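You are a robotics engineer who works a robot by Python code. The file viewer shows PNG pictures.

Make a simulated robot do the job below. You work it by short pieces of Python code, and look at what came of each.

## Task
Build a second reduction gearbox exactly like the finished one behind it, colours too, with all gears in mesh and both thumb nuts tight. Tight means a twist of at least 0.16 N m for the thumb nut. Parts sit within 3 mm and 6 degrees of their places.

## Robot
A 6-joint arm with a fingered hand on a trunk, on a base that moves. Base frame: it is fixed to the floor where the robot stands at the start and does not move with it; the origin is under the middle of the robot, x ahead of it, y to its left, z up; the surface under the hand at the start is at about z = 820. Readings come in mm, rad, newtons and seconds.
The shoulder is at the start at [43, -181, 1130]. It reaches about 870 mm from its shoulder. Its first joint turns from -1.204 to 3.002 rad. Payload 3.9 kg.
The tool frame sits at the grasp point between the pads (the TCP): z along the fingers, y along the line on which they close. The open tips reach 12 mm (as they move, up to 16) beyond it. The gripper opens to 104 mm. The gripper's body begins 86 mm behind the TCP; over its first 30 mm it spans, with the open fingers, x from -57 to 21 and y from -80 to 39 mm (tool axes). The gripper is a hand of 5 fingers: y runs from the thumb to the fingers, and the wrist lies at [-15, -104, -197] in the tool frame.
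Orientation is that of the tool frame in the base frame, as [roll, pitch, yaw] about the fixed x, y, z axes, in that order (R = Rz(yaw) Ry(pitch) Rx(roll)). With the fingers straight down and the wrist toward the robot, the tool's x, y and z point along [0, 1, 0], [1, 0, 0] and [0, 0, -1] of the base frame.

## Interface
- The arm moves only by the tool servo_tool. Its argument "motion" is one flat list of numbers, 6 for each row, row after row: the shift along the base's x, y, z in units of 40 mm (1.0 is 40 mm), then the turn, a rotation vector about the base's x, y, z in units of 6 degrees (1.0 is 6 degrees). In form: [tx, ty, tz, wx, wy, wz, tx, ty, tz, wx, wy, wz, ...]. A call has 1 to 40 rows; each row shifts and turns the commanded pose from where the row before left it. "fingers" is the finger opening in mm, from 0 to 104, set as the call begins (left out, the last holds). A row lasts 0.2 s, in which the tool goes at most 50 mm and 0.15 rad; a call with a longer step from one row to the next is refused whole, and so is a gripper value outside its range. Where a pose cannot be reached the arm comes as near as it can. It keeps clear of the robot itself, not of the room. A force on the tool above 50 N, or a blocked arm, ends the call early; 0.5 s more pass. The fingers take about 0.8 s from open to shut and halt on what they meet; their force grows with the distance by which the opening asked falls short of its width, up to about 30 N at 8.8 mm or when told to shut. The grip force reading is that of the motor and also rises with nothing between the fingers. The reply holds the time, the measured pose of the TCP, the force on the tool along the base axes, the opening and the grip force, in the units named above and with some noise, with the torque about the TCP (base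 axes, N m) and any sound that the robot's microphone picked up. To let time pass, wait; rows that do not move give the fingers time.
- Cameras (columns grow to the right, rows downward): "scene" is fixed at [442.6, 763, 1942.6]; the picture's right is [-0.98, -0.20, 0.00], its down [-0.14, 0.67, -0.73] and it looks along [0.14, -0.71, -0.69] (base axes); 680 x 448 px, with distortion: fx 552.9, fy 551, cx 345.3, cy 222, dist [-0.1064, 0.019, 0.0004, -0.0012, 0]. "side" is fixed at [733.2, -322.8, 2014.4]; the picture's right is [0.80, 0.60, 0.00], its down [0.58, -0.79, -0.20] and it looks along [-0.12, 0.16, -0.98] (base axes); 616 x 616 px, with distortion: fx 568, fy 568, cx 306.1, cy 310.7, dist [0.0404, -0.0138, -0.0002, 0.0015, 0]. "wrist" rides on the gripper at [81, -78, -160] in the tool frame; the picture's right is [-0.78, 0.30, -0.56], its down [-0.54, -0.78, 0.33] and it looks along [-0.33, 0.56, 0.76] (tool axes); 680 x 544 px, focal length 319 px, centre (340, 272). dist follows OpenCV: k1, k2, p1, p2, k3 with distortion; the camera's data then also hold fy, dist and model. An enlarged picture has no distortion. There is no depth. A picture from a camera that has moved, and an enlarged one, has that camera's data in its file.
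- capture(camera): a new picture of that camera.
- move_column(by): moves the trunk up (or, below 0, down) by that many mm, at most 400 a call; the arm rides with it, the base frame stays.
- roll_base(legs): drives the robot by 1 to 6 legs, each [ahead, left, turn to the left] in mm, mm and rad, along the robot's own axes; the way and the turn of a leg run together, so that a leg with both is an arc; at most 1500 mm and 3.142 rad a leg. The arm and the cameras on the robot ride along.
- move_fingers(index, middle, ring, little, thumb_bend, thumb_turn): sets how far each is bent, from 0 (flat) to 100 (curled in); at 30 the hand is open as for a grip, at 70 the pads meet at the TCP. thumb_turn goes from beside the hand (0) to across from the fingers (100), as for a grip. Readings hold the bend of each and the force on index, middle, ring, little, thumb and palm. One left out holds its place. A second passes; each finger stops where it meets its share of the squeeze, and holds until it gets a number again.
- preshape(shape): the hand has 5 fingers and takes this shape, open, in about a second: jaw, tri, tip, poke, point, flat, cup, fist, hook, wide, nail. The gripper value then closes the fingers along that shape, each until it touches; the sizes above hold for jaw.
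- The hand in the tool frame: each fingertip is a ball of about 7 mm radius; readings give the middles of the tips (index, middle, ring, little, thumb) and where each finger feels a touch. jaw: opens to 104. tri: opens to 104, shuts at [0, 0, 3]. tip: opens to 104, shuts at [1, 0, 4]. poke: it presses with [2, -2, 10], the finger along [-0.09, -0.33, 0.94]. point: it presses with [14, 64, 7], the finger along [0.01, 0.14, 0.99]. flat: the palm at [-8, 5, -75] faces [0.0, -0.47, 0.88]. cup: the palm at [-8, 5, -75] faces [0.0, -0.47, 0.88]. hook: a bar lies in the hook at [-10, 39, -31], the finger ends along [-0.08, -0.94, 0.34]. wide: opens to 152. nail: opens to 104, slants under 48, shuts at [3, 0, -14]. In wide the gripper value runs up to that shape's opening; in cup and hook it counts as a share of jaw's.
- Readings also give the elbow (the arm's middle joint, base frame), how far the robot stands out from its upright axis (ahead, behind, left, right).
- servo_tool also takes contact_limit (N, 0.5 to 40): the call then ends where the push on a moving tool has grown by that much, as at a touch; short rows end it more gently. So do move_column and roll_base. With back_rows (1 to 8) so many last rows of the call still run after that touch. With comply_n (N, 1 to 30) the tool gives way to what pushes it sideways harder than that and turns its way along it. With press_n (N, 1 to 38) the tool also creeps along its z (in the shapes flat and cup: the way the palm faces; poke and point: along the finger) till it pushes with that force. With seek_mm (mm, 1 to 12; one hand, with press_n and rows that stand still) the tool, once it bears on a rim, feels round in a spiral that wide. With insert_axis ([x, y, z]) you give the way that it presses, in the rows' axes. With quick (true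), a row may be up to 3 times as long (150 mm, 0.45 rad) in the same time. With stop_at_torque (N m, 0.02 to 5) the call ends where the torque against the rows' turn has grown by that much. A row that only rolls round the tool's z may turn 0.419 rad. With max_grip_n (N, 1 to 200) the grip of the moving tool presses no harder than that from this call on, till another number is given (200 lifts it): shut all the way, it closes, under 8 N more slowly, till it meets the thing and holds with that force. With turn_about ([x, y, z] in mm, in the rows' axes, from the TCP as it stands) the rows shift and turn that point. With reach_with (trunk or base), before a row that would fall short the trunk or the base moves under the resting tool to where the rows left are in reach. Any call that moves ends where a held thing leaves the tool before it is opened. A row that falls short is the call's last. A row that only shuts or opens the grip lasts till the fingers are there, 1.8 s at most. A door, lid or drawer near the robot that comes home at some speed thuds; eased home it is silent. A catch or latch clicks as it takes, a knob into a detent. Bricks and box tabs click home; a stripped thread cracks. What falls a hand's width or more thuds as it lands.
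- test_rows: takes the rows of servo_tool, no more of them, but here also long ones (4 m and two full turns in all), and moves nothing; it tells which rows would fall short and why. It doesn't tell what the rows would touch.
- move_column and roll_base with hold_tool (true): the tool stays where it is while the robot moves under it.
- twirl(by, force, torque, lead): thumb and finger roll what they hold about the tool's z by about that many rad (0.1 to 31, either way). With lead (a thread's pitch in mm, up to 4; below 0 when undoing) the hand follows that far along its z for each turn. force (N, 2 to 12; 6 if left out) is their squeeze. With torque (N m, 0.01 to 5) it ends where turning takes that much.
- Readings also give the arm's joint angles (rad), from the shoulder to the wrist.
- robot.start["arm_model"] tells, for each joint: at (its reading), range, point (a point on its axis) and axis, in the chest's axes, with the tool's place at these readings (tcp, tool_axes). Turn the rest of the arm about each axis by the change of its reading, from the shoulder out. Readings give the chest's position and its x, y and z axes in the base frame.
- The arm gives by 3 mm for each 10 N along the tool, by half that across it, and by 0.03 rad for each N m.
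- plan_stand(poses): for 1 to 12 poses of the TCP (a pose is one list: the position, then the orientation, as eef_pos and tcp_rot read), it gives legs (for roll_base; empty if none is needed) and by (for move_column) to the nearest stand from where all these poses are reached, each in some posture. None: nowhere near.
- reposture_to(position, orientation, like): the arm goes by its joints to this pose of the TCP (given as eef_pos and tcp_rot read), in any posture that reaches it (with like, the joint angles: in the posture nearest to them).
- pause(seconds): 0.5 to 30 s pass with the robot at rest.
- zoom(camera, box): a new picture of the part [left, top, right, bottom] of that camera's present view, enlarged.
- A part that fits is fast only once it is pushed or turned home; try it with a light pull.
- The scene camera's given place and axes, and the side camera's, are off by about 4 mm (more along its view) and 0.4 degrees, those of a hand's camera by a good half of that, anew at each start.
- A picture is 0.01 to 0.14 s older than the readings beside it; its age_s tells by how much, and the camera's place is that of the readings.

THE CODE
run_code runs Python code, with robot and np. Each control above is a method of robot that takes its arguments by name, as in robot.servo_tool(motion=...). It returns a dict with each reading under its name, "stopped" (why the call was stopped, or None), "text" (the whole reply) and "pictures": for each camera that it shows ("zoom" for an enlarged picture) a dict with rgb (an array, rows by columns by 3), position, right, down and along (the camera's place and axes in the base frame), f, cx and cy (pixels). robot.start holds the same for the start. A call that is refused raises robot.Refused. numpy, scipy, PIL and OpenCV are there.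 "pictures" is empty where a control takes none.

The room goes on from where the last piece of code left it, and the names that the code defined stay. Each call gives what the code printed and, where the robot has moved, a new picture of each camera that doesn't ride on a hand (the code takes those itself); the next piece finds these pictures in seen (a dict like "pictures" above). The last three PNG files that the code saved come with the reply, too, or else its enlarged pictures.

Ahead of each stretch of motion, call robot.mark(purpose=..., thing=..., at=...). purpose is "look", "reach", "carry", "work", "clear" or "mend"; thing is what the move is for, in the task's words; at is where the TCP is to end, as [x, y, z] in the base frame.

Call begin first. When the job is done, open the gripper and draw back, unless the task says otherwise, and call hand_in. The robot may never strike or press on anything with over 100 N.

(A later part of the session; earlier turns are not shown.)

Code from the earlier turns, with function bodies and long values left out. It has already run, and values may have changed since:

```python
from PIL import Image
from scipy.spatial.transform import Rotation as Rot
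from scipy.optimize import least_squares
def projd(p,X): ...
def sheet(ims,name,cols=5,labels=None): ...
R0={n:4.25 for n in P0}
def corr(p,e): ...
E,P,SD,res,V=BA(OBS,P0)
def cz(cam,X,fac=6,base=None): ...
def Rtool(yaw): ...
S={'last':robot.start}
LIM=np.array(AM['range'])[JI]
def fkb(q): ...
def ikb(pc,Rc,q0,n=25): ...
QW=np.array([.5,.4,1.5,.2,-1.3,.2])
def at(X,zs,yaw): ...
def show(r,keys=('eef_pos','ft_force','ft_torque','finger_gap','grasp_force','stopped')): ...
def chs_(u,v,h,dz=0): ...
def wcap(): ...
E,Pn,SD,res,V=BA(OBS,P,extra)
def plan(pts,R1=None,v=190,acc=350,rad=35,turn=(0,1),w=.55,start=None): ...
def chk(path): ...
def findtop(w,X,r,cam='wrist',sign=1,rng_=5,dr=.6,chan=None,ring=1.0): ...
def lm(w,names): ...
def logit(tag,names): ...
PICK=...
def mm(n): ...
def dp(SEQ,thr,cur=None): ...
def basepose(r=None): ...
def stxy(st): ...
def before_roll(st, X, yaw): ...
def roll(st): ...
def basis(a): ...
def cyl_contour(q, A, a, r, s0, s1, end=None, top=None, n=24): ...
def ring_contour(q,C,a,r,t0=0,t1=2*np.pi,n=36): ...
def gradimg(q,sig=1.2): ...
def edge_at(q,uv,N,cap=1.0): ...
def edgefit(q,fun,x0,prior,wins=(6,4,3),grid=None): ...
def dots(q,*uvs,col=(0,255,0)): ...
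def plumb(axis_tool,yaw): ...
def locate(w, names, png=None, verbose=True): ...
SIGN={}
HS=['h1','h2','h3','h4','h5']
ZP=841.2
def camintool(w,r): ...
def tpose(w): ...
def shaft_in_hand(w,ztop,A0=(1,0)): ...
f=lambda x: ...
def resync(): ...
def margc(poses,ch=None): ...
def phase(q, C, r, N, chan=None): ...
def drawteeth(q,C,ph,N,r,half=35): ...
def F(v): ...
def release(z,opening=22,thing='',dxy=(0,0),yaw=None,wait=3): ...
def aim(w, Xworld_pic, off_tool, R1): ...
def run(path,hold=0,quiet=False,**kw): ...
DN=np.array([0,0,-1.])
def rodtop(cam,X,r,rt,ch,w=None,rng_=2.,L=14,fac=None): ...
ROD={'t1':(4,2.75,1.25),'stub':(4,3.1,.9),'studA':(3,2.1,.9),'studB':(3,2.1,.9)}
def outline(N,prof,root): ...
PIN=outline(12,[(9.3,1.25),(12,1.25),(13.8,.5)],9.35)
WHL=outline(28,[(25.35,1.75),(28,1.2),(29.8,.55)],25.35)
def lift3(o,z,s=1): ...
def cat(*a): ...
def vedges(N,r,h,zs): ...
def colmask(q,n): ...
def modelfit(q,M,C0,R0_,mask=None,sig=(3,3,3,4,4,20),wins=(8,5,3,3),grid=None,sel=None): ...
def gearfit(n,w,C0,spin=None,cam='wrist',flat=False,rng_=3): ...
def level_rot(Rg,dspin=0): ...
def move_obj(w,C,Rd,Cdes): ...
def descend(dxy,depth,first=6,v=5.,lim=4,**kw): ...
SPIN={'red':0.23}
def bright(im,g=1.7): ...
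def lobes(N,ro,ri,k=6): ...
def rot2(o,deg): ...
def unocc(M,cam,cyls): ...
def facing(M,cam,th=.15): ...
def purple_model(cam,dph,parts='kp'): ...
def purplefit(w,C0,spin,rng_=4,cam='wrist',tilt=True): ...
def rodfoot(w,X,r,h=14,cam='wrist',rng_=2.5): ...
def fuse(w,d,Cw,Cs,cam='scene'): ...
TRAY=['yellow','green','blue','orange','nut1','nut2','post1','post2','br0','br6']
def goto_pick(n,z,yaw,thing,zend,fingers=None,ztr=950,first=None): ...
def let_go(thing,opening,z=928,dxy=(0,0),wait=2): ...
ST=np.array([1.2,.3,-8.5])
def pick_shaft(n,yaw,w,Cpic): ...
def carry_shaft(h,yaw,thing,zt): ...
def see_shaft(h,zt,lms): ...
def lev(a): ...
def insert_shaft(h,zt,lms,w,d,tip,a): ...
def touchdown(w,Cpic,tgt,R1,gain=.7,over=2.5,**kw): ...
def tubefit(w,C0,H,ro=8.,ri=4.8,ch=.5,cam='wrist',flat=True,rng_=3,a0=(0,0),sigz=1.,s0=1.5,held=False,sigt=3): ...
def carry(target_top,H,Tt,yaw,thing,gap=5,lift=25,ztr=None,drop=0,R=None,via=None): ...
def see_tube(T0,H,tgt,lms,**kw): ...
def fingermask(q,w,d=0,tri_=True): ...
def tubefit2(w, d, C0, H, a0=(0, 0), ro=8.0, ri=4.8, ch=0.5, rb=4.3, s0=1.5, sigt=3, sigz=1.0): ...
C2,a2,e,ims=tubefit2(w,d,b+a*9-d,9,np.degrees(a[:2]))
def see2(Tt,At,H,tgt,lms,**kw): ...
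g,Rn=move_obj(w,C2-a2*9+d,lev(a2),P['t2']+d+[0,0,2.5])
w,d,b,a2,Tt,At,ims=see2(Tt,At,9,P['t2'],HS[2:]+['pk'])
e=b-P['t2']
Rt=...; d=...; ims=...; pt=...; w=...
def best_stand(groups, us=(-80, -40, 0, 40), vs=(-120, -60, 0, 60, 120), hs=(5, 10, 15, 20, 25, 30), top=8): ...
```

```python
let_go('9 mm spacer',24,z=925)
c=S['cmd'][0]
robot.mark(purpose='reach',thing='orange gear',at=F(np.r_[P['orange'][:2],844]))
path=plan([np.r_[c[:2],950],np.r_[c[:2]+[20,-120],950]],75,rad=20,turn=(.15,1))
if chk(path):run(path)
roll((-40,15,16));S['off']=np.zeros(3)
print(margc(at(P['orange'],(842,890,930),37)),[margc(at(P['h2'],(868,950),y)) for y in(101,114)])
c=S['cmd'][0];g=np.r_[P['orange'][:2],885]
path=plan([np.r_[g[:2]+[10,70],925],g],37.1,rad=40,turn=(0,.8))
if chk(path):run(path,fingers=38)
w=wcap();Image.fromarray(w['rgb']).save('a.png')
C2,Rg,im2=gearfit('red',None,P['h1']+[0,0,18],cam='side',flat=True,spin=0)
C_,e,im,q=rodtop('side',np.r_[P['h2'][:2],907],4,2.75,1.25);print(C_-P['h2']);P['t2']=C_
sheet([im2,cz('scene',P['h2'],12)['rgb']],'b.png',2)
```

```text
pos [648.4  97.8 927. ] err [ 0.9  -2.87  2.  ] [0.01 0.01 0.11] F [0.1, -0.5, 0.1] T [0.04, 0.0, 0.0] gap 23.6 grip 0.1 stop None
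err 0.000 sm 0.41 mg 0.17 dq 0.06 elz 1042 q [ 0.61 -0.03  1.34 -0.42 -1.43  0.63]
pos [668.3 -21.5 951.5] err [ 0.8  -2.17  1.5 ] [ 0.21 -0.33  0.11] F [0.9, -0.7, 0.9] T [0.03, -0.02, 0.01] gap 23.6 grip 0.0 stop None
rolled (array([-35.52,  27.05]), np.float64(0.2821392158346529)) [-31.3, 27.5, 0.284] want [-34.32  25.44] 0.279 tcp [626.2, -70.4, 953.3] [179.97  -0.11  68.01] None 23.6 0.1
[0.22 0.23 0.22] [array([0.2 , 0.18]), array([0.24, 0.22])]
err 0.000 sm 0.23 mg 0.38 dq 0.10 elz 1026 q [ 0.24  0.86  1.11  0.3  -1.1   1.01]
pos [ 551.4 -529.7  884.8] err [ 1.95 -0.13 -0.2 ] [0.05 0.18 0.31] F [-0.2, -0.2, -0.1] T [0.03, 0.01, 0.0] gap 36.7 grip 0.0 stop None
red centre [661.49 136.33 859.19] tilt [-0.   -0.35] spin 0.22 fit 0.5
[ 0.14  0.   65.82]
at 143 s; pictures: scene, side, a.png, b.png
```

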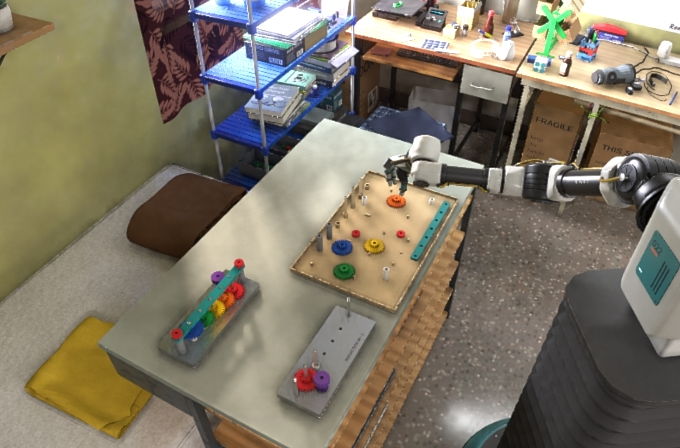

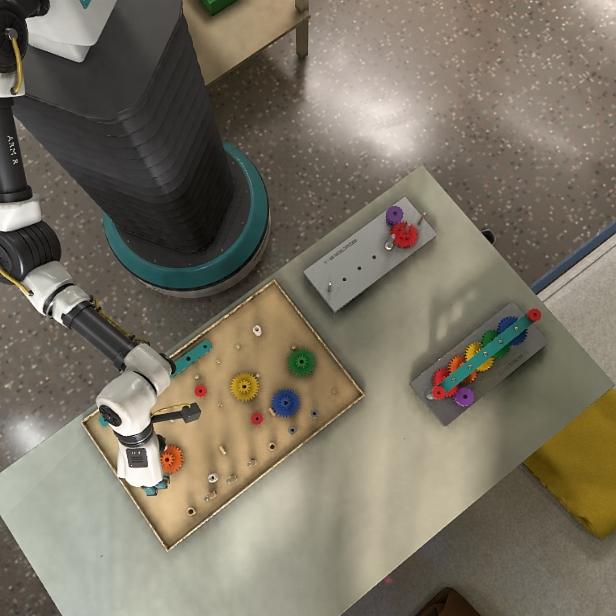

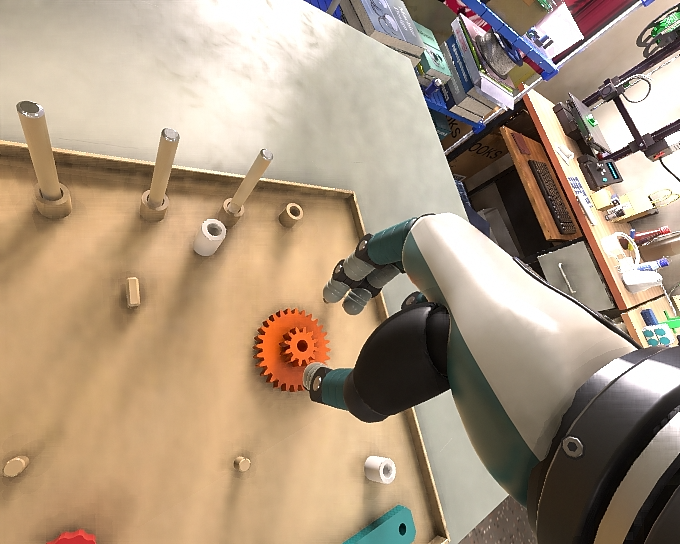

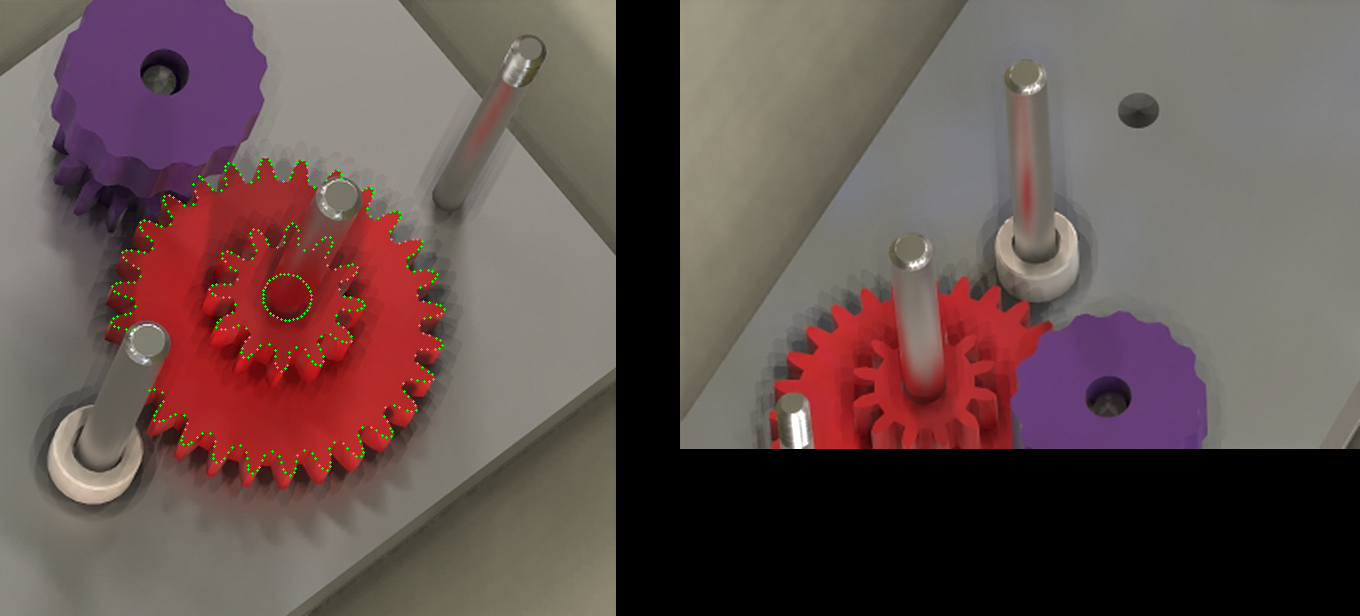

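```python
def pick_gear(n,yaw,w,spin):
    C_,Rg,im=gearfit(n,w,P[n],flat=False,spin=spin,rng_=5);R1=Rtool(yaw);g=aim(w,C_,[1.6,-.8,.8],R1);c=S['cmd'][0];dep=c[2]-g[2]+3
    zs=np.linspace(0,dep,int(dep/5)+2)[1:];path=[(np.r_[c[:2]+(g-c)[:2]*min(1,z/15),c[2]-z],R1) for z in zs]
    r=run(path,contact_limit=1.5,fingers=35)
    w=wcap();pt,Rt=tpose(w);C_,Rg,im=gearfit(n,w,C_,spin=spin,rng_=5);t=Rt.inv().apply(C_-pt);print('top in tool',t)
    if not(abs(t[0]-1.6)<2.5 and abs(t[1]+.8)<3 and -1<t[2]<2):return None,im
    r=run([],hold=3,fingers=0,max_grip_n=12);print(r['finger forces'],r['touch'])
    w=wcap();pt,Rt=tpose(w);C2,Rg,im=gearfit(n,w,C_,spin=spin,rng_=5);S['off']=S['cmd'][0]-(pt-(C_-P[n]));return (Rt.inv().apply(C2-pt),Rt.inv()*Rg),im
G,im=pick_gear('orange',37.1,w,22.1);print(G and G[0],S['off']);sheet([im],'a.png',1)
```

```text
orange centre [ 548.83 -528.53  844.79] tilt [0.06 0.33] spin 22.04 fit 0.48
pos [ 548.3 -531.1  843.3] err [-0.22 -1.89  1.41] [-0.04  0.11  0.31] F [0.8, -0.7, 1.4] T [-0.06, -0.02, 0.0] gap 34.2 grip 0.0 stop stopped in row 9: the force on the tool changed by as much as was asked; the commanded pose now lies on the row's line, as far along as the tool got
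orange centre [ 549.67 -528.94  844.06] tilt [0.01 0.38] spin 22.15 fit 0.49
top in tool [2.58 0.55 0.41]
pos [ 548.2 -530.8  843.4] err [-0.1  0.3  0.1] [0.05 0.18 0.31] F [0.05, -0.05, 0.3] T [0.01, -0.01, -0.03] gap 22.0 grip 11.9 stop None
[3.9, 4.5, 0.1, 0.0, 8.1, 0.1] [[6.2, 15.5, 3.3], [-6.2, 14.1, 3.8], None, None, [-0.8, -11.5, 3.4]]
orange centre [ 550.15 -529.21  844.2 ] tilt [-0.05  0.31] spin 21.8 fit 0.5
[2.69 1.38 0.29] [ 1.35 -0.74 -0.19]
at 147 s; pictures: scene, side, a.png
```

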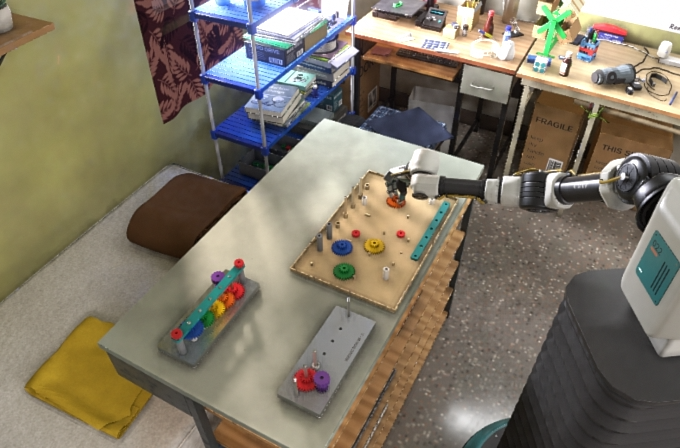

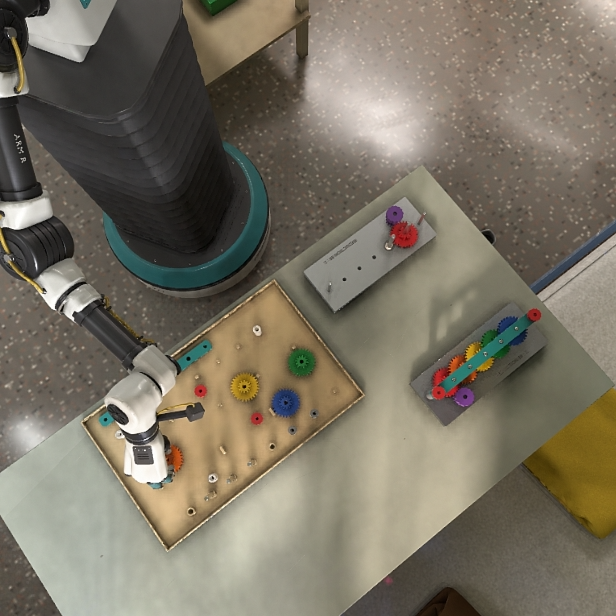

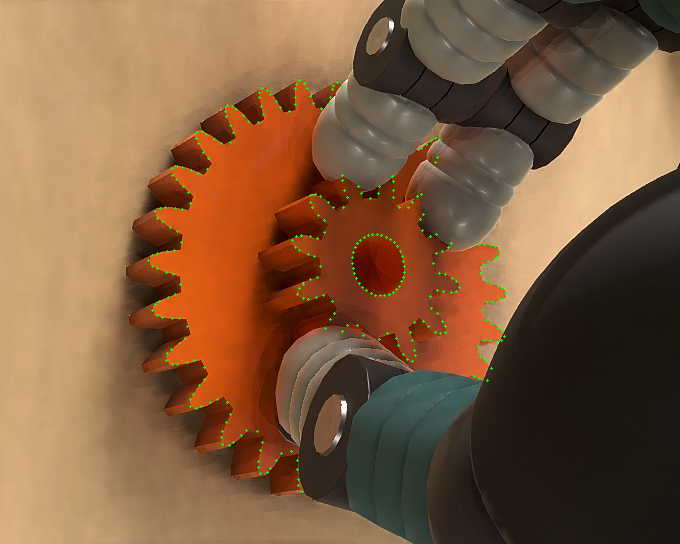

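```python
WP_=360/28
def wrap(a,p):return (a+p/2)%p-p/2
def mesh_phase(prev_spin,Ca,Cb):
    beta=np.degrees(np.arctan2(*(Cb-Ca)[[1,0]]));off=wrap(prev_spin+15-beta,30);return (beta-180-off*12/28)%WP_
def spin_of(R):x=R.apply([1.,0,0]);return np.degrees(np.arctan2(x[1],x[0]))
def carry_gear(n,G,tgt,phase_,yaw0,via=None):
    s=spin_of(Rtool(yaw0)*G[1]);yaw=yaw0+wrap(phase_-s,WP_);print('yaw',yaw)
    return carry(tgt,18,G[0],yaw,n+' gear',gap=6,lift=25,ztr=955,drop=60,via=via)
def see_gear(n,G,tgt,lms,phase_):
    w=wcap();d=locate(w,lms);pt,Rt=tpose(w);C_,Rg,im=gearfit(n,w,pt+Rt.apply(G[0]),spin=spin_of(Rt*G[1]))
    C2,Rg2,im2=gearfit(n,None,C_-d,cam='scene',spin=spin_of(Rg));b=C_+Rg.apply([0,0,-18]);b2=C2+Rg2.apply([0,0,-18])
    ds=wrap(phase_-(spin_of(Rg)+spin_of(Rg2))/2,WP_)
    print('bottom - target: wrist',b-d-tgt,'scene',b2-tgt,'spin to go',round(ds,2),'cmd-true',S['cmd'][0]-pt+d)
    return w,d,b,Rg,ds,(Rt.inv().apply(C_-pt),Rt.inv()*Rg),[im,im2]
ph=mesh_phase(.22,P['h1'],P['h2']);print(ph);S['off']=np.array([-1.,1,0]);c=S['cmd'][0]
carry_gear('orange',G,P['t2'],ph,113,via=[np.r_[c[:2]+[5,15],950]])
w,d,b,Rg,ds,G,ims=see_gear('orange',G,P['t2'],HS[2:]+['pk'],ph);sheet(ims,'a.png',2)
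```

```text
9.023719903088082
yaw 114.41986757802643
err 0.000 sm 0.23 mg 0.23 dq 0.09 elz 1026 q [ 0.8  -0.17  1.   -0.09 -1.16 -0.05]
pos [648.4  95.6 931.9] err [-0.48  0.6   0.61] [ 0.01 -0.16 -0.11] F [-0.1, -0.2, 0.6] T [-0.01, 0.03, 0.01] gap 18.8 grip 12.4 stop None
[7.3, 7.7, 0.0, 0.0, 8.4, 0.0] [[5.5, 13.2, 4.1], [-6.4, 14.4, 4.4], None, None, [-0.2, -11.1, 5.5]]
locate [-4.3   0.49  1.64] n 4 res [ 0.02  0.1   0.04 -0.01  0.12 -0.05 -0.18 -0.05]
orange centre [648.43  97.59 930.72] tilt [-5.31 -2.31] spin 8.6 fit 0.5
orange centre [652.56  98.34 930.59] tilt [-5.21 -1.81] spin 8.61 fit 0.49
bottom - target: wrist [4.37 0.8  4.17] scene [4.17 1.89 5.67] spin to go 0.42 cmd-true [-4.44  0.5   0.64]
at 153 s; pictures: scene, side, a.png
```

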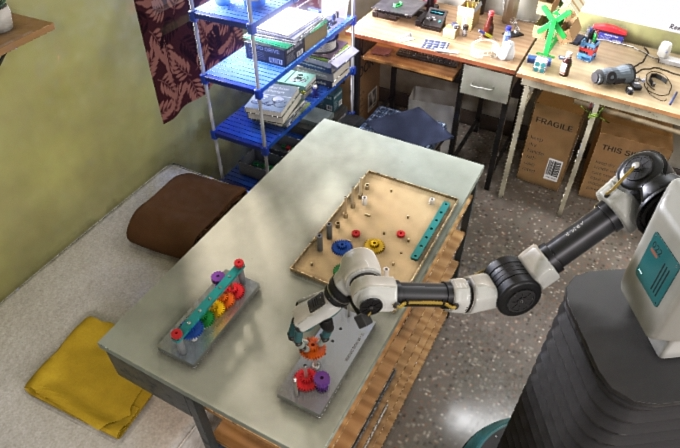

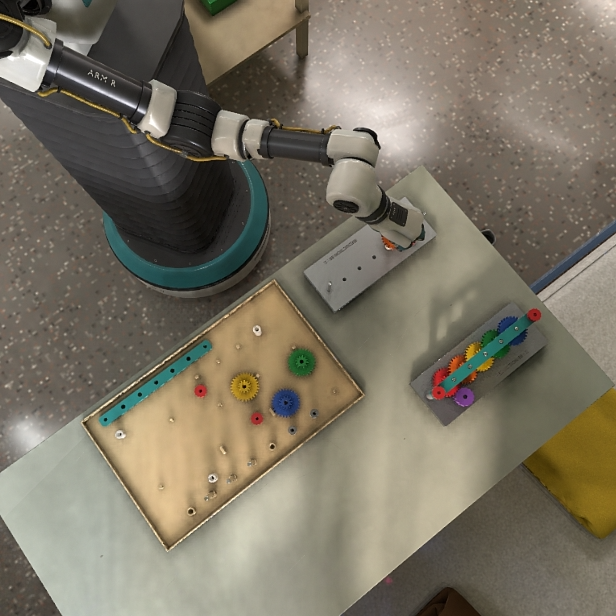

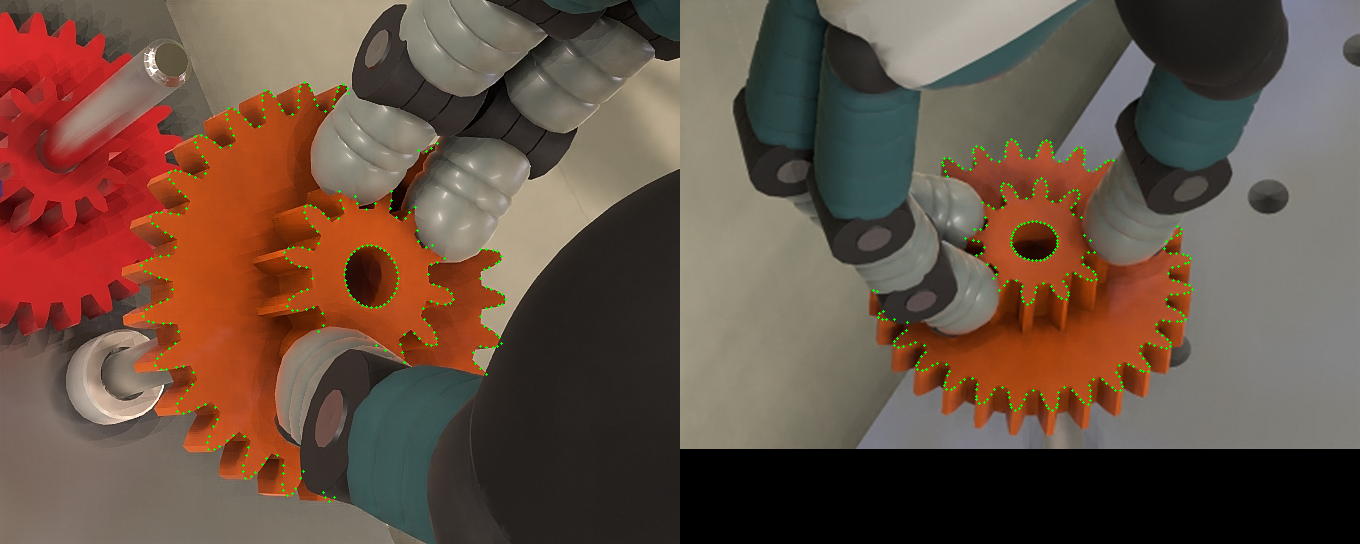

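```python
def seat_gear(n,G,tgt,lms,phase_,zbot,w,d,b,Rg,ds):
    g,Rn=move_obj(w,b,level_rot(Rg,ds),tgt+d+[0,0,2.5]);path=plan([g],Rn,v=35,acc=120);assert chk(path);run(path,hold=1)
    w,d,b,Rg,ds,G,ims=see_gear(n,G,tgt,lms,phase_);e=b-d-tgt
    if np.hypot(*e[:2])>2.2 or abs(ds)>.8:return G,ims,False
    r=descend(-e[:2]*.65,(b-d)[2]-zbot+2,lim=3.5);print(r['finger forces'],r['touch'])
    w=wcap();d=locate(w,lms);pt,Rt=tpose(w);C_,Rg,im=gearfit(n,w,pt+Rt.apply(G[0]),spin=spin_of(Rt*G[1]));print('bottom over seat',(C_-d)[2]-18-zbot);S['off']=S['cmd'][0]-pt+d
    return G,[im,cz('scene',C_-d,9)['rgb']],True
G,ims,ok=seat_gear('orange',G,P['t2'],HS[2:]+['pk'],ph,ZP+9,w,d,b,Rg,ds);sheet(ims,'a.png',2)
```

```text
err 0.000 sm 0.28 mg 0.23 dq 0.07 elz 1096 q [ 0.87 -0.17  0.91 -0.08 -1.23 -0.05]
pos [647.6  96.1 930.7] err [1.25 1.11 0.95] [-0.08  0.1  -0.07] F [-0.2, 0.3, -1.0] T [-0.01, 0.0, -0.01] gap 18.8 grip 11.5 stop None
locate [-2.22  0.9   0.92] n 4 res [ 0.01  0.11  0.    0.    0.05 -0.06 -0.06 -0.06]
orange centre [646.97  98.4  928.53] tilt [0.09 0.11] spin 8.94 fit 0.48
orange centre [649.03  98.77 929.21] tilt [0.36 0.41] spin 8.92 fit 0.48
bottom - target: wrist [-0.87  0.45  2.61] scene [-1.11  1.62  4.21] spin to go 0.1 cmd-true [-3.55 -0.04  0.4 ]
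pos [647.2  96.  879. ] err [ 0.29  1.31 10.66] [-0.08  0.1   0.05] F [1.5, 1.4, -2.3] T [0.01, 0.01, -0.01] gap 16.7 grip 12.5 stop stopped in row 15: the force on the tool changed by as much as was asked; the commanded pose now lies on the row's line, as far along as the tool got
[4.6, 6.2, 0.0, 0.0, 7.5, 0.0] [[6.9, 12.2, 6.0], [-8.5, 10.8, 4.5], None, None, [-1.5, -10.8, 9.9]]
locate [-3.42  1.65  0.25] n 4 res [ 0.02  0.1   0.04 -0.    0.13 -0.07 -0.18 -0.03]
orange centre [643.27  98.36 876.35] tilt [-5.27 -2.82] spin 11.27 fit 0.86
bottom over seat 7.901502292393047
at 158 s; pictures: scene, side, a.png
```

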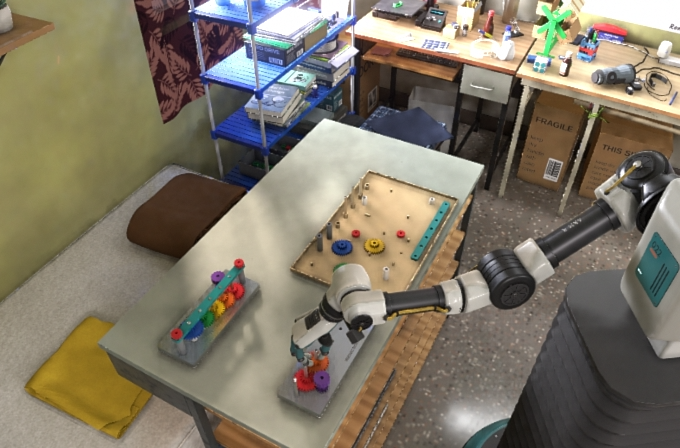

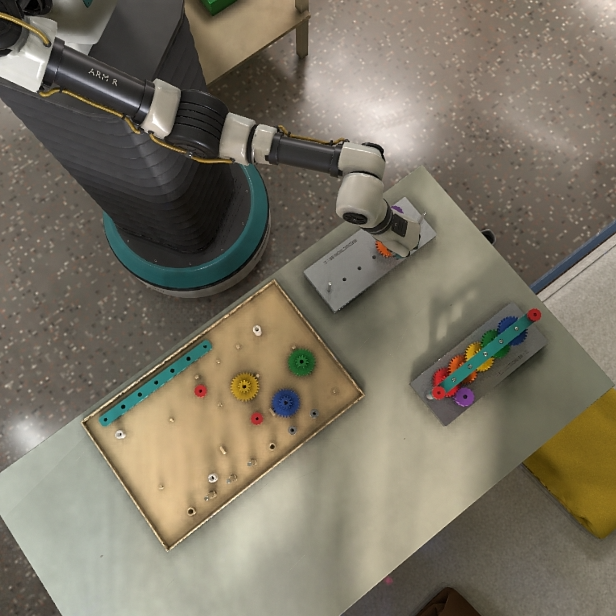

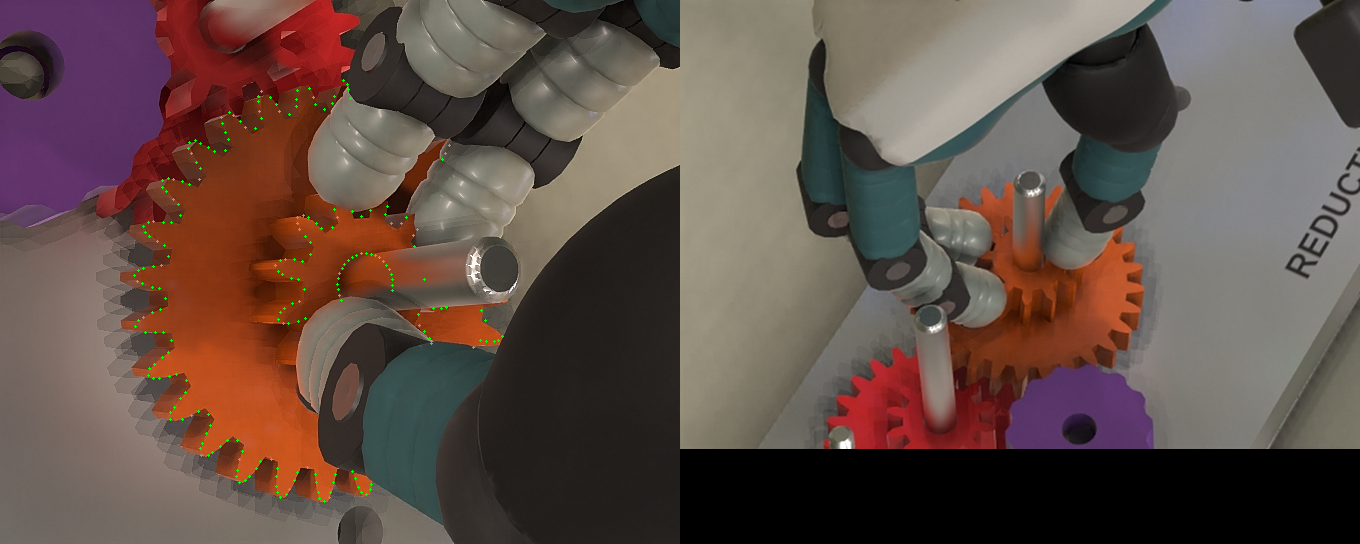

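```python
robot.mark(purpose='mend',thing='orange gear',at=F(S['cmd'][0]))
r=run([],hold=3,fingers=36);print(r['finger forces'],r['fingertips'])
w=wcap();d=locate(w,HS[2:]+['pk']);pt,Rt=tpose(w);C_,Rg,im=gearfit('orange',w,P['h2']+d+[0,0,33],spin=10);print('bottom over seat',(C_-d)[2]-18-ZP-9,C_-d-P['h2'],'tcp',pt-d)
sheet([im,cz('scene',C_-d,12)['rgb']],'a.png',2)
```

```text
pos [645.6  95.7 879.1] err [-1.6 -0.3  0.1] [-0.08  0.1   0.05] F [0.52, 0.08, -0.45] T [0.0, 0.02, 0.0] gap 36.0 grip 0.0 stop None
[0.0, 0.0, 0.0, 0.0, 0.1, 0.0] [[7.7, 25.0, 4.9], [-8.8, 25.0, 3.8], [-24.8, -7.5, -55.1], [-36.3, -7.8, -61.2], [0.3, -26.5, 3.2]]
  skip h3 4.09 0.26
locate [-2.77  0.14  1.26] n 3 res [ 0.01  0.03  0.07 -0.03 -0.08 -0.01]
orange centre [646.03  99.21 872.84] tilt [-1.55  1.4 ] spin 18.08 fit 2.31
bottom over seat 3.3851672130155066 [-1.08  2.05 30.41] tcp [649.11  94.11 878.71]
at 160 s; pictures: scene, side, a.png
```

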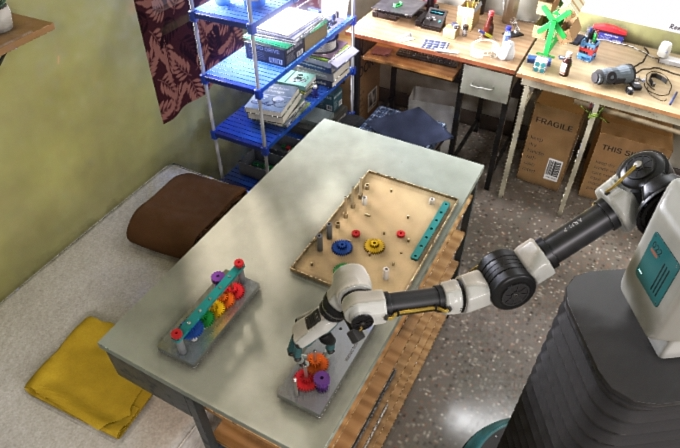

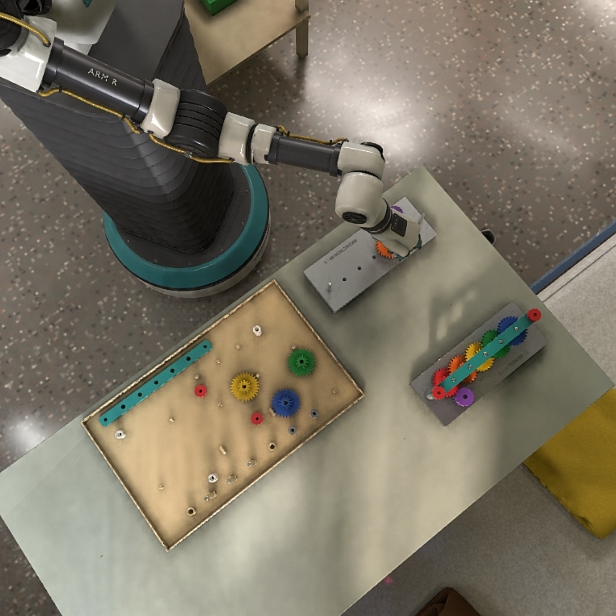

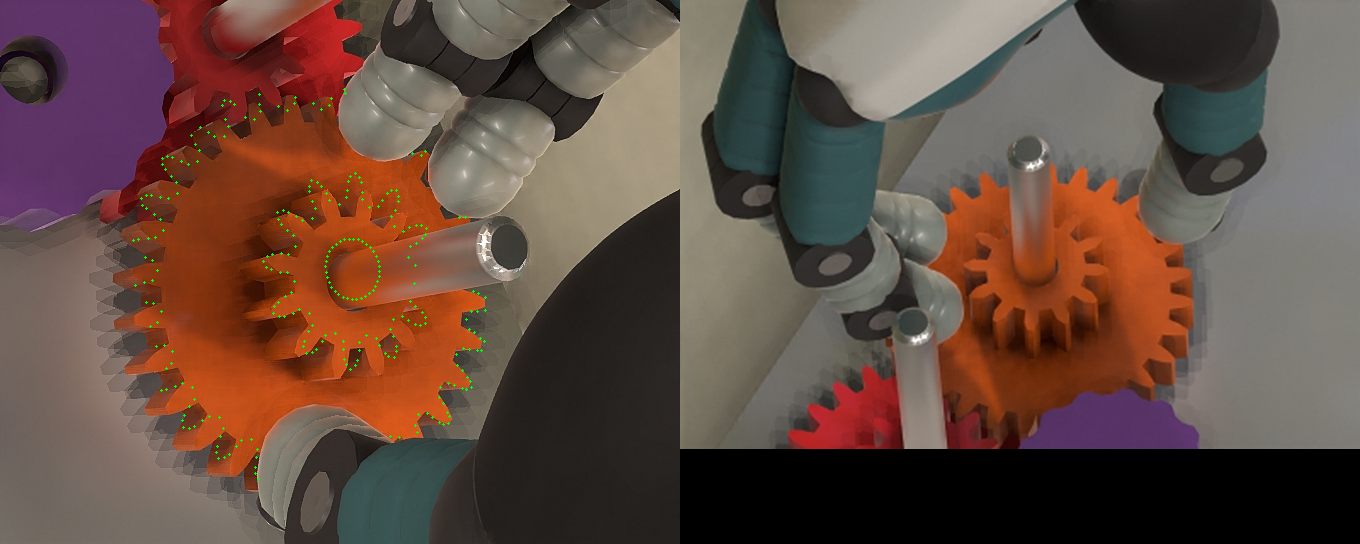

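```python
GEARM2=cat(lift3(PIN,0),lift3(WHL,-10))
def gear_on_shaft(n,h,cam,w=None,d=np.zeros(3),zs=np.arange(-1,12,.5),z0=None,spins=np.arange(0,90,1.)):
    C0=np.r_[P[h][:2],z0]+d;q=cz(cam,C0-[0,0,6],4 if cam=='wrist' else 12,w)
    C,R,e,uv=modelfit(q,GEARM2,C0,Rot.identity(),colmask(q,n),sig=(.3,.3,3,2,2,200),grid=[[0,0,z,0,0,s] for z in zs for s in spins],wins=(5,3,3))
    a=R.apply([0,0,1.]);print(n,cam,'offset',C-C0,'tilt',np.degrees(a[:2]),'spin',round(spin_of(R)%90,2),'fit',round(e,2));return C-d,spin_of(R)%90,dots(q,uv)
a=gear_on_shaft('orange','h2','wrist',w,d,z0=ZP+27);b=gear_on_shaft('orange','h2','scene',z0=ZP+27);c_=gear_on_shaft('red','h1','wrist',w,d,zs=[0],z0=ZP+18)
sheet([a[2],b[2],c_[2]],'a.png',2)
```

```text
orange wrist offset [-0.4  -0.22 -0.23] tilt [-0.32  0.13] spin 9.21 fit 0.49
orange scene offset [-0.34  0.04 -0.35] tilt [-0.04  0.53] spin 9.19 fit 0.49
red wrist offset [ 0.02  0.3  -0.14] tilt [-0.53 -0.15] spin 0.28 fit 0.5
at 160 s; pictures: a.png
```

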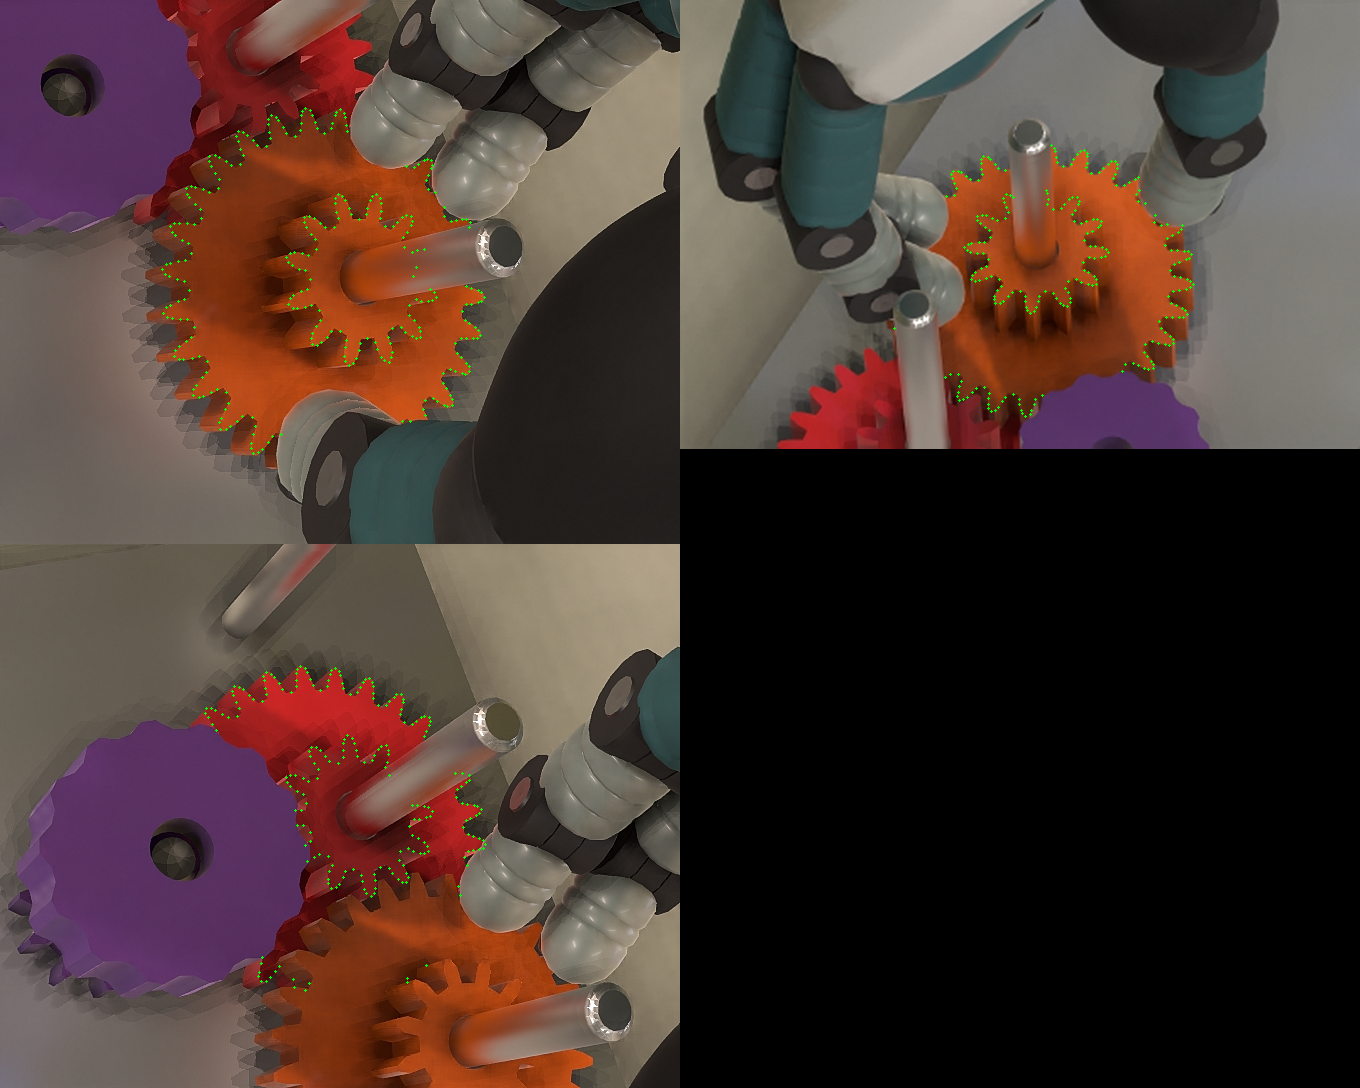

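```python
SPIN['orange']=9.2;TRAY.remove('orange')
def table(names,ch=None,ys=(15,30,45,60,75,90,105,120)):
    print('       ',ys)
    for n in names:
        zz=PICK.get(n,(860,990));print(f'{n:7s}',np.array([margc(at(P[n],zz,y),ch).min() for y in ys]))
PICK['sp2']=(838,910)
table(['s2','s3','s4','sp2','yellow','nut2','h3','h4'])
best_stand([(P['s2'],(895,1000),(30,45,60)),(P['h3'],(860,1000),(90,105))],us=(-40,0,40),vs=(-60,-30,0,30),hs=(15,20,25),top=4)
best_stand([(P['sp2'],(838,910),(15,30,45,60)),(P['h3'],(860,960),(90,105,120)),(P['yellow'],(843,930),(23,53,83))],us=(-80,-40,0),vs=(0,30,60,90,120),hs=(5,8,11,14),top=4)
```

```text
(15, 30, 45, 60, 75, 90, 105, 120)
s2      [-0.1 -0.1 -0.1 -0.1 -0.1 -0.1 -0.1 -0.1]
s3      [-0.1 -0.1 -0.1 -0.1 -0.1 -0.1 -0.1 -0.1]
s4      [-0.1 -0.1 -0.1 -0.1 -0.1 -0.1 -0.1 -0.1]
sp2     [-0.1  -0.1  -0.1  -0.1  -0.1  -0.1  -0.1   0.06]
yellow  [0.28 0.34 0.36 0.34 0.31 0.28 0.26 0.25]
nut2    [ 0.2   0.25  0.2   0.12 -0.1  -0.1  -0.1   0.  ]
h3      [-0.1  -0.1   0.1   0.13  0.15  0.19  0.24  0.3 ]
h4      [-0.1   0.1   0.16  0.17  0.2   0.25  0.31  0.37]
(0.19, (0, -60, 25), [(0.19, 30), (0.23, 105)])
(0.18, (0, -30, 25), [(0.18, 30), (0.27, 105)])
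(0.17, (0, -30, 20), [(0.19, 60), (0.17, 105)])
(0.17, (0, 0, 20), [(0.17, 45), (0.21, 105)])
(0.22, (-40, 60, 8), [(0.22, 15), (0.22, 120), (0.37, 53)])
(0.21, (-80, 60, 11), [(0.21, 15), (0.24, 105), (0.29, 53)])
(0.21, (-40, 90, 5), [(0.24, 15), (0.21, 120), (0.35, 53)])
(0.21, (-40, 90, 8), [(0.21, 15), (0.27, 120), (0.36, 53)])
at 160 s; pictures: none, as the robot has not moved
```

```python
c,Rc=S['cmd'];robot.mark(purpose='clear',thing='orange gear',at=F(np.r_[c[:2],945]))
path=plan([np.r_[c[:2],950],np.r_[c[:2]+[0,-230],955]],65,rad=22,turn=(.25,1))
assert chk(path);run(path)
robot.mark(purpose='reach',thing='third shaft',at=F(np.r_[P['s2'][:2],897]))
roll((0,-45,24));S['off']=np.zeros(3);table(['s2','h3'])
goto_pick('s2',935,45,'third shaft',897,ztr=950)
r=show(robot.preshape(shape='tip'))
w=wcap();Image.fromarray(w['rgb']).save('a.png');d=locate(w,TRAY);C_,e,im,q=rodtop('wrist',P['s2']+d,4,2.75,1.25,w,rng_=3);print(C_-d-P['s2'],e);sheet([im],'b.png',1)
```

```text
err 0.000 sm 0.22 mg 0.24 dq 0.07 elz 1052 q [ 0.65  0.11  1.29 -0.3  -1.41  0.64]
pos [ 647.2 -135.3  954.7] err [ 0.  -1.3 -0.3] [ 0.19  0.27 -0.14] F [-0.6, 0.1, 0.1] T [-0.02, 0.01, -0.01] gap 36.0 grip 0.1 stop None
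rolled (array([-12.29, -44.95]), np.float64(0.4195755699210536)) [-11.2, -41.8, 0.419] want [-12.4  -43.26] 0.419 tcp [684.8, -109.5, 955.8] [179.97   0.    72.77] None 36.0 0.1
        (15, 30, 45, 60, 75, 90, 105, 120)
s2      [ 0.13  0.19  0.18  0.15  0.12  0.12  0.06 -0.1 ]
h3      [-0.1  -0.1   0.12  0.13  0.15  0.18  0.23  0.29]
err 0.000 sm 0.21 mg 0.53 dq 0.08 elz 1043 q [ 0.35  0.91  1.08  0.34 -1.17  0.92]
pos [ 661.  -529.3  931.2] err [-0.32 -0.6  -3.8 ] [-0.11 -0.02 -0.02] F [1.3, 0.1, 0.2] T [0.02, -0.01, 0.01] gap 36.0 grip 0.0 stop None
eef_pos: [661.0, -529.0, 931.0] | ft_force: [-0.1, 0.0, 0.2] | ft_torque: [0.0, 0.02, -0.01] | finger_gap: 93.0 | grasp_force: 0.0 | stopped: None | rpy [179.91   0.06  44.98]
locate [0. 0. 0.] n 0 res []
[1.11 1.4  0.  ] 0.47678793728005087
at 170 s; pictures: scene, side, a.png, b.png
```

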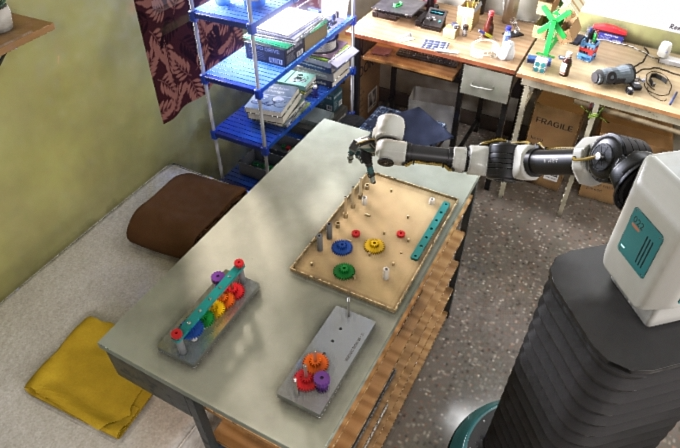

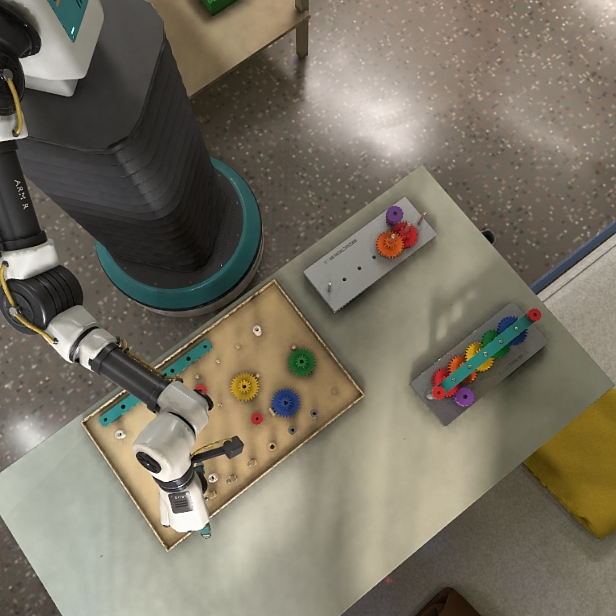

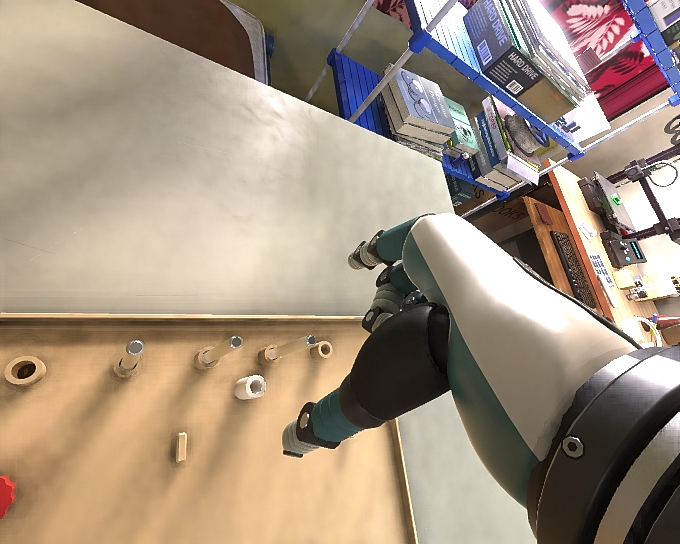

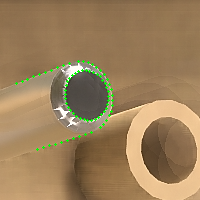

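```python
RODS={'s2':ROD['t1'],'s3':ROD['t1'],'s4':ROD['t1'],'stub':ROD['stub'],'studA':ROD['studA'],'studB':ROD['studB'],**{f't{i}':ROD['t1'] for i in range(1,6)}}
def locate(w,names,png=None,verbose=True,d0=np.zeros(3)):
    Aa=[];bb=[];ims=[];ww=[];used=[]
    for n in sorted(names,key=lambda n:n in RODS):
        u,v=projd(w,P[n])
        if not(8<u<672 and 8<v<536):continue
        if n in RODS:
            C_,e,im,q=rodtop('wrist',P[n]+np.r_[d0[:2],0],*RODS[n],w,rng_=3.5);bad=e>.8;wt=.6
            uv,N=ring_contour(q,C_,DN,RODS[n][1]);bad|=np.median(edge_at(q,uv,N))<.25
        else:
            C_,rr,e,im=findtop(w,P[n],R0[n],rng_=5,sign=SIGN.get(n,1));bad=e>.09 or abs(rr-R0[n])>.2;wt=1
        ims.append(im)
        if bad:continue
        if not used:d0=C_-P[n]
        v=C_-corr(w,E['wrist'])['position'];sl=v[:2]/v[2];used.append(n)
        Aa+=[[1,0,-sl[0]],[0,1,-sl[1]]];bb+=list((C_-P[n])[:2]);ww+=[wt,wt]
    if png and ims:sheet(ims,png,6)
    Aa=np.array(Aa).reshape(-1,3);bb=np.array(bb);ww=np.array(ww)
    d=least_squares(lambda d:np.r_[(Aa@d-bb)*ww/.1,(d-[-1.5,.8,.7])/[3,3,1.2]],np.zeros(3),loss='soft_l1',f_scale=1.5).x
    if verbose:print('locate',d,used,'res',np.round(Aa@d-bb,2))
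    return d
def pick_shaft(n,yaw,w,lms):
    R1=Rtool(yaw);offs=[]
    def meas(w):
        d=locate(w,lms);C_,e,im,q=rodtop('wrist',P[n]+d,4,2.75,1.25,w,rng_=3);pt,Rt=tpose(w);t=Rt.inv().apply(C_-pt);print('top in tool',t,round(e,2))
        offs.append(aim(w,C_,ST,R1));return t,pt-d
    meas(w);g=offs[0];run(plan([g+[0,0,12],g],R1,v=60),fingers=20,hold=1)
    for k in range(3):
        t,tp_=meas(wcap())
        if abs(t[0]-ST[0])<1.0 and abs(t[1]-ST[1])<1.7:break
        if k==2:return None
        g=np.r_[np.average(offs,0,[.5]+[1]*(len(offs)-1))[:2],S['cmd'][0][2]];run([(g,R1)],hold=1)
    r=run([],hold=4,fingers=0,max_grip_n=12);print(r['finger forces'],r['touch']);S['off']=S['cmd'][0]-tp_;return t
t=pick_shaft('s2',45,w,['s2','s3','s4']);print(S['off'])
w=wcap();sheet([cz('wrist',P['s2']-[0,0,25],5,w)['rgb']],'a.png',1)
```

```text
locate [1.19 1.38 0.03] ['s2', 's3', 's4'] res [ 0.08 -0.04 -0.01 -0.02 -0.08  0.05]
top in tool [ 2.41 -0.71 26.01] 0.25
pos [ 661.3 -527.2  899.3] err [-0.16 -0.02 -1.19] [-0.11 -0.02 -0.02] F [-0.8, 0.2, 0.1] T [0.01, 0.01, -0.02] gap 24.0 grip 4.5 stop None
locate [1.49 1.7  0.04] ['s2', 's3', 's4'] res [ 0.04 -0.03  0.01  0.   -0.06  0.03]
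top in tool [ 1.26  1.12 -6.51] 0.5
pos [ 661.7 -527.4  899.1] err [ 0.24 -0.22 -1.39] [-0.11 -0.02 -0.02] F [0.09, 0.18, 0.18] T [0.0, -0.03, -0.01] gap 2.4 grip 11.9 stop None
[11.7, 0.0, 0.0, 0.1, 11.1, 0.1] [[-0.7, 2.2, 4.4], None, None, None, [-0.7, -4.8, 2.5]]
[1.82 1.63 1.63]
at 174 s; pictures: scene, side, a.png
```

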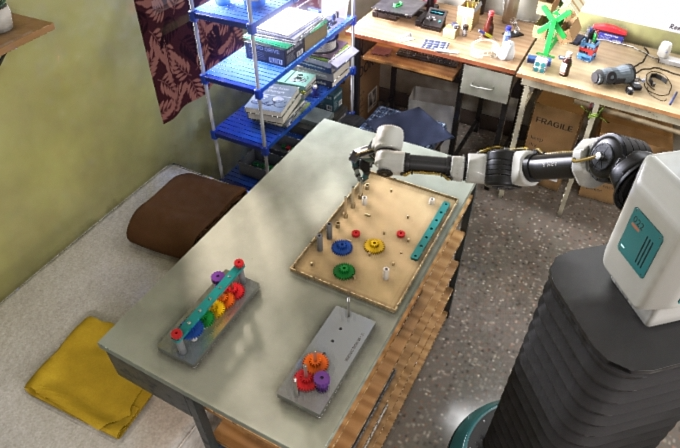

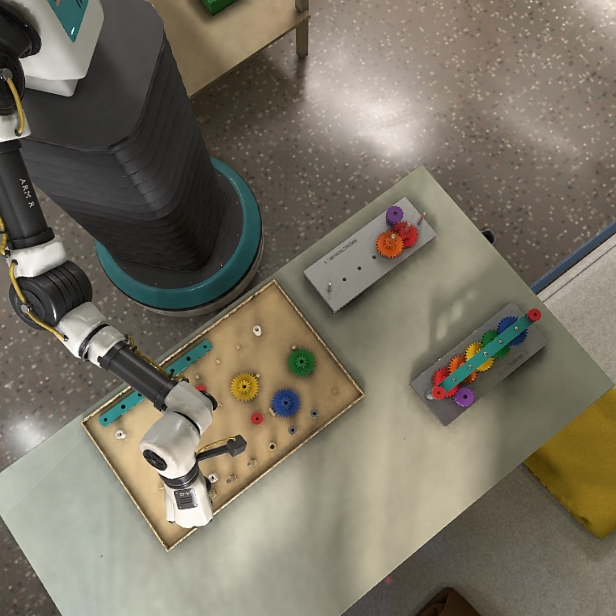

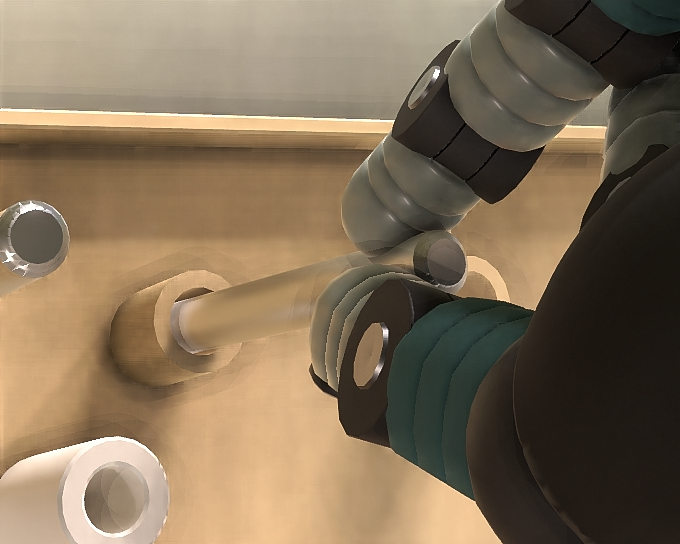

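```python
def carry_shaft(h,yaw,thing,zt,hover=12,ztr=1005):
    c,Rc=S['cmd'];Rp=plumb(np.array([.6,-3.,80]),yaw);g=P[h]+[0,0,hover]-Rp.apply([1.3,-3,zt+80])+S['off']
    path=plan([c+[0,0,20]],v=45)
    path+=plan([np.r_[c[:2],ztr],np.r_[g[:2],ztr],g],Rp,start=path[-1],rad=[30,40],turn=(.15,.85))
    robot.mark(purpose='carry',thing=thing,at=F(g-[0,0,14+hover]))
    assert chk(path);r=run(path,hold=1);print(r['finger forces'],r['touch']);return r
ZT=t[2];S['off']=np.array([-1.5,2,1.]);carry_shaft('h3',98,'third shaft',ZT,hover=22)
w,d,tip,a,im=see_shaft('h3',ZT,HS[3:]+['pk','t2']);sheet([im,w['rgb']],'a.png',2)
```

```text
err 0.000 sm 0.19 mg 0.19 dq 0.10 elz 1033 q [ 0.63 -0.2   1.26 -0.41 -1.25  0.34]
pos [ 637.8   11.  1001.3] err [  0.32 -48.56  63.58] [ 0.15 -0.04 -0.36] F [-0.2, 0.3, 0.0] T [0.02, 0.01, -0.02] gap 0.1 grip 9.1 stop stopped in row 23: the held thing left the tool; the commanded pose is now the measured one
Traceback (most recent call last):
  File "code90", line 8, in <module>
    ZT=t[2];S['off']=np.array([-1.5,2,1.]);carry_shaft('h3',98,'third shaft',ZT,hover=22)
                                           ~~~~~~~~~~~^^^^^^^^^^^^^^^^^^^^^^^^^^^^^^^^^^^
  File "code90", line 7, in carry_shaft
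    assert chk(path);r=run(path,hold=1);print(r['finger forces'],r['touch']);return r
                                                                 ~^^^^^^^^^
KeyError: 'touch'
at 178 s; pictures: scene, side
```

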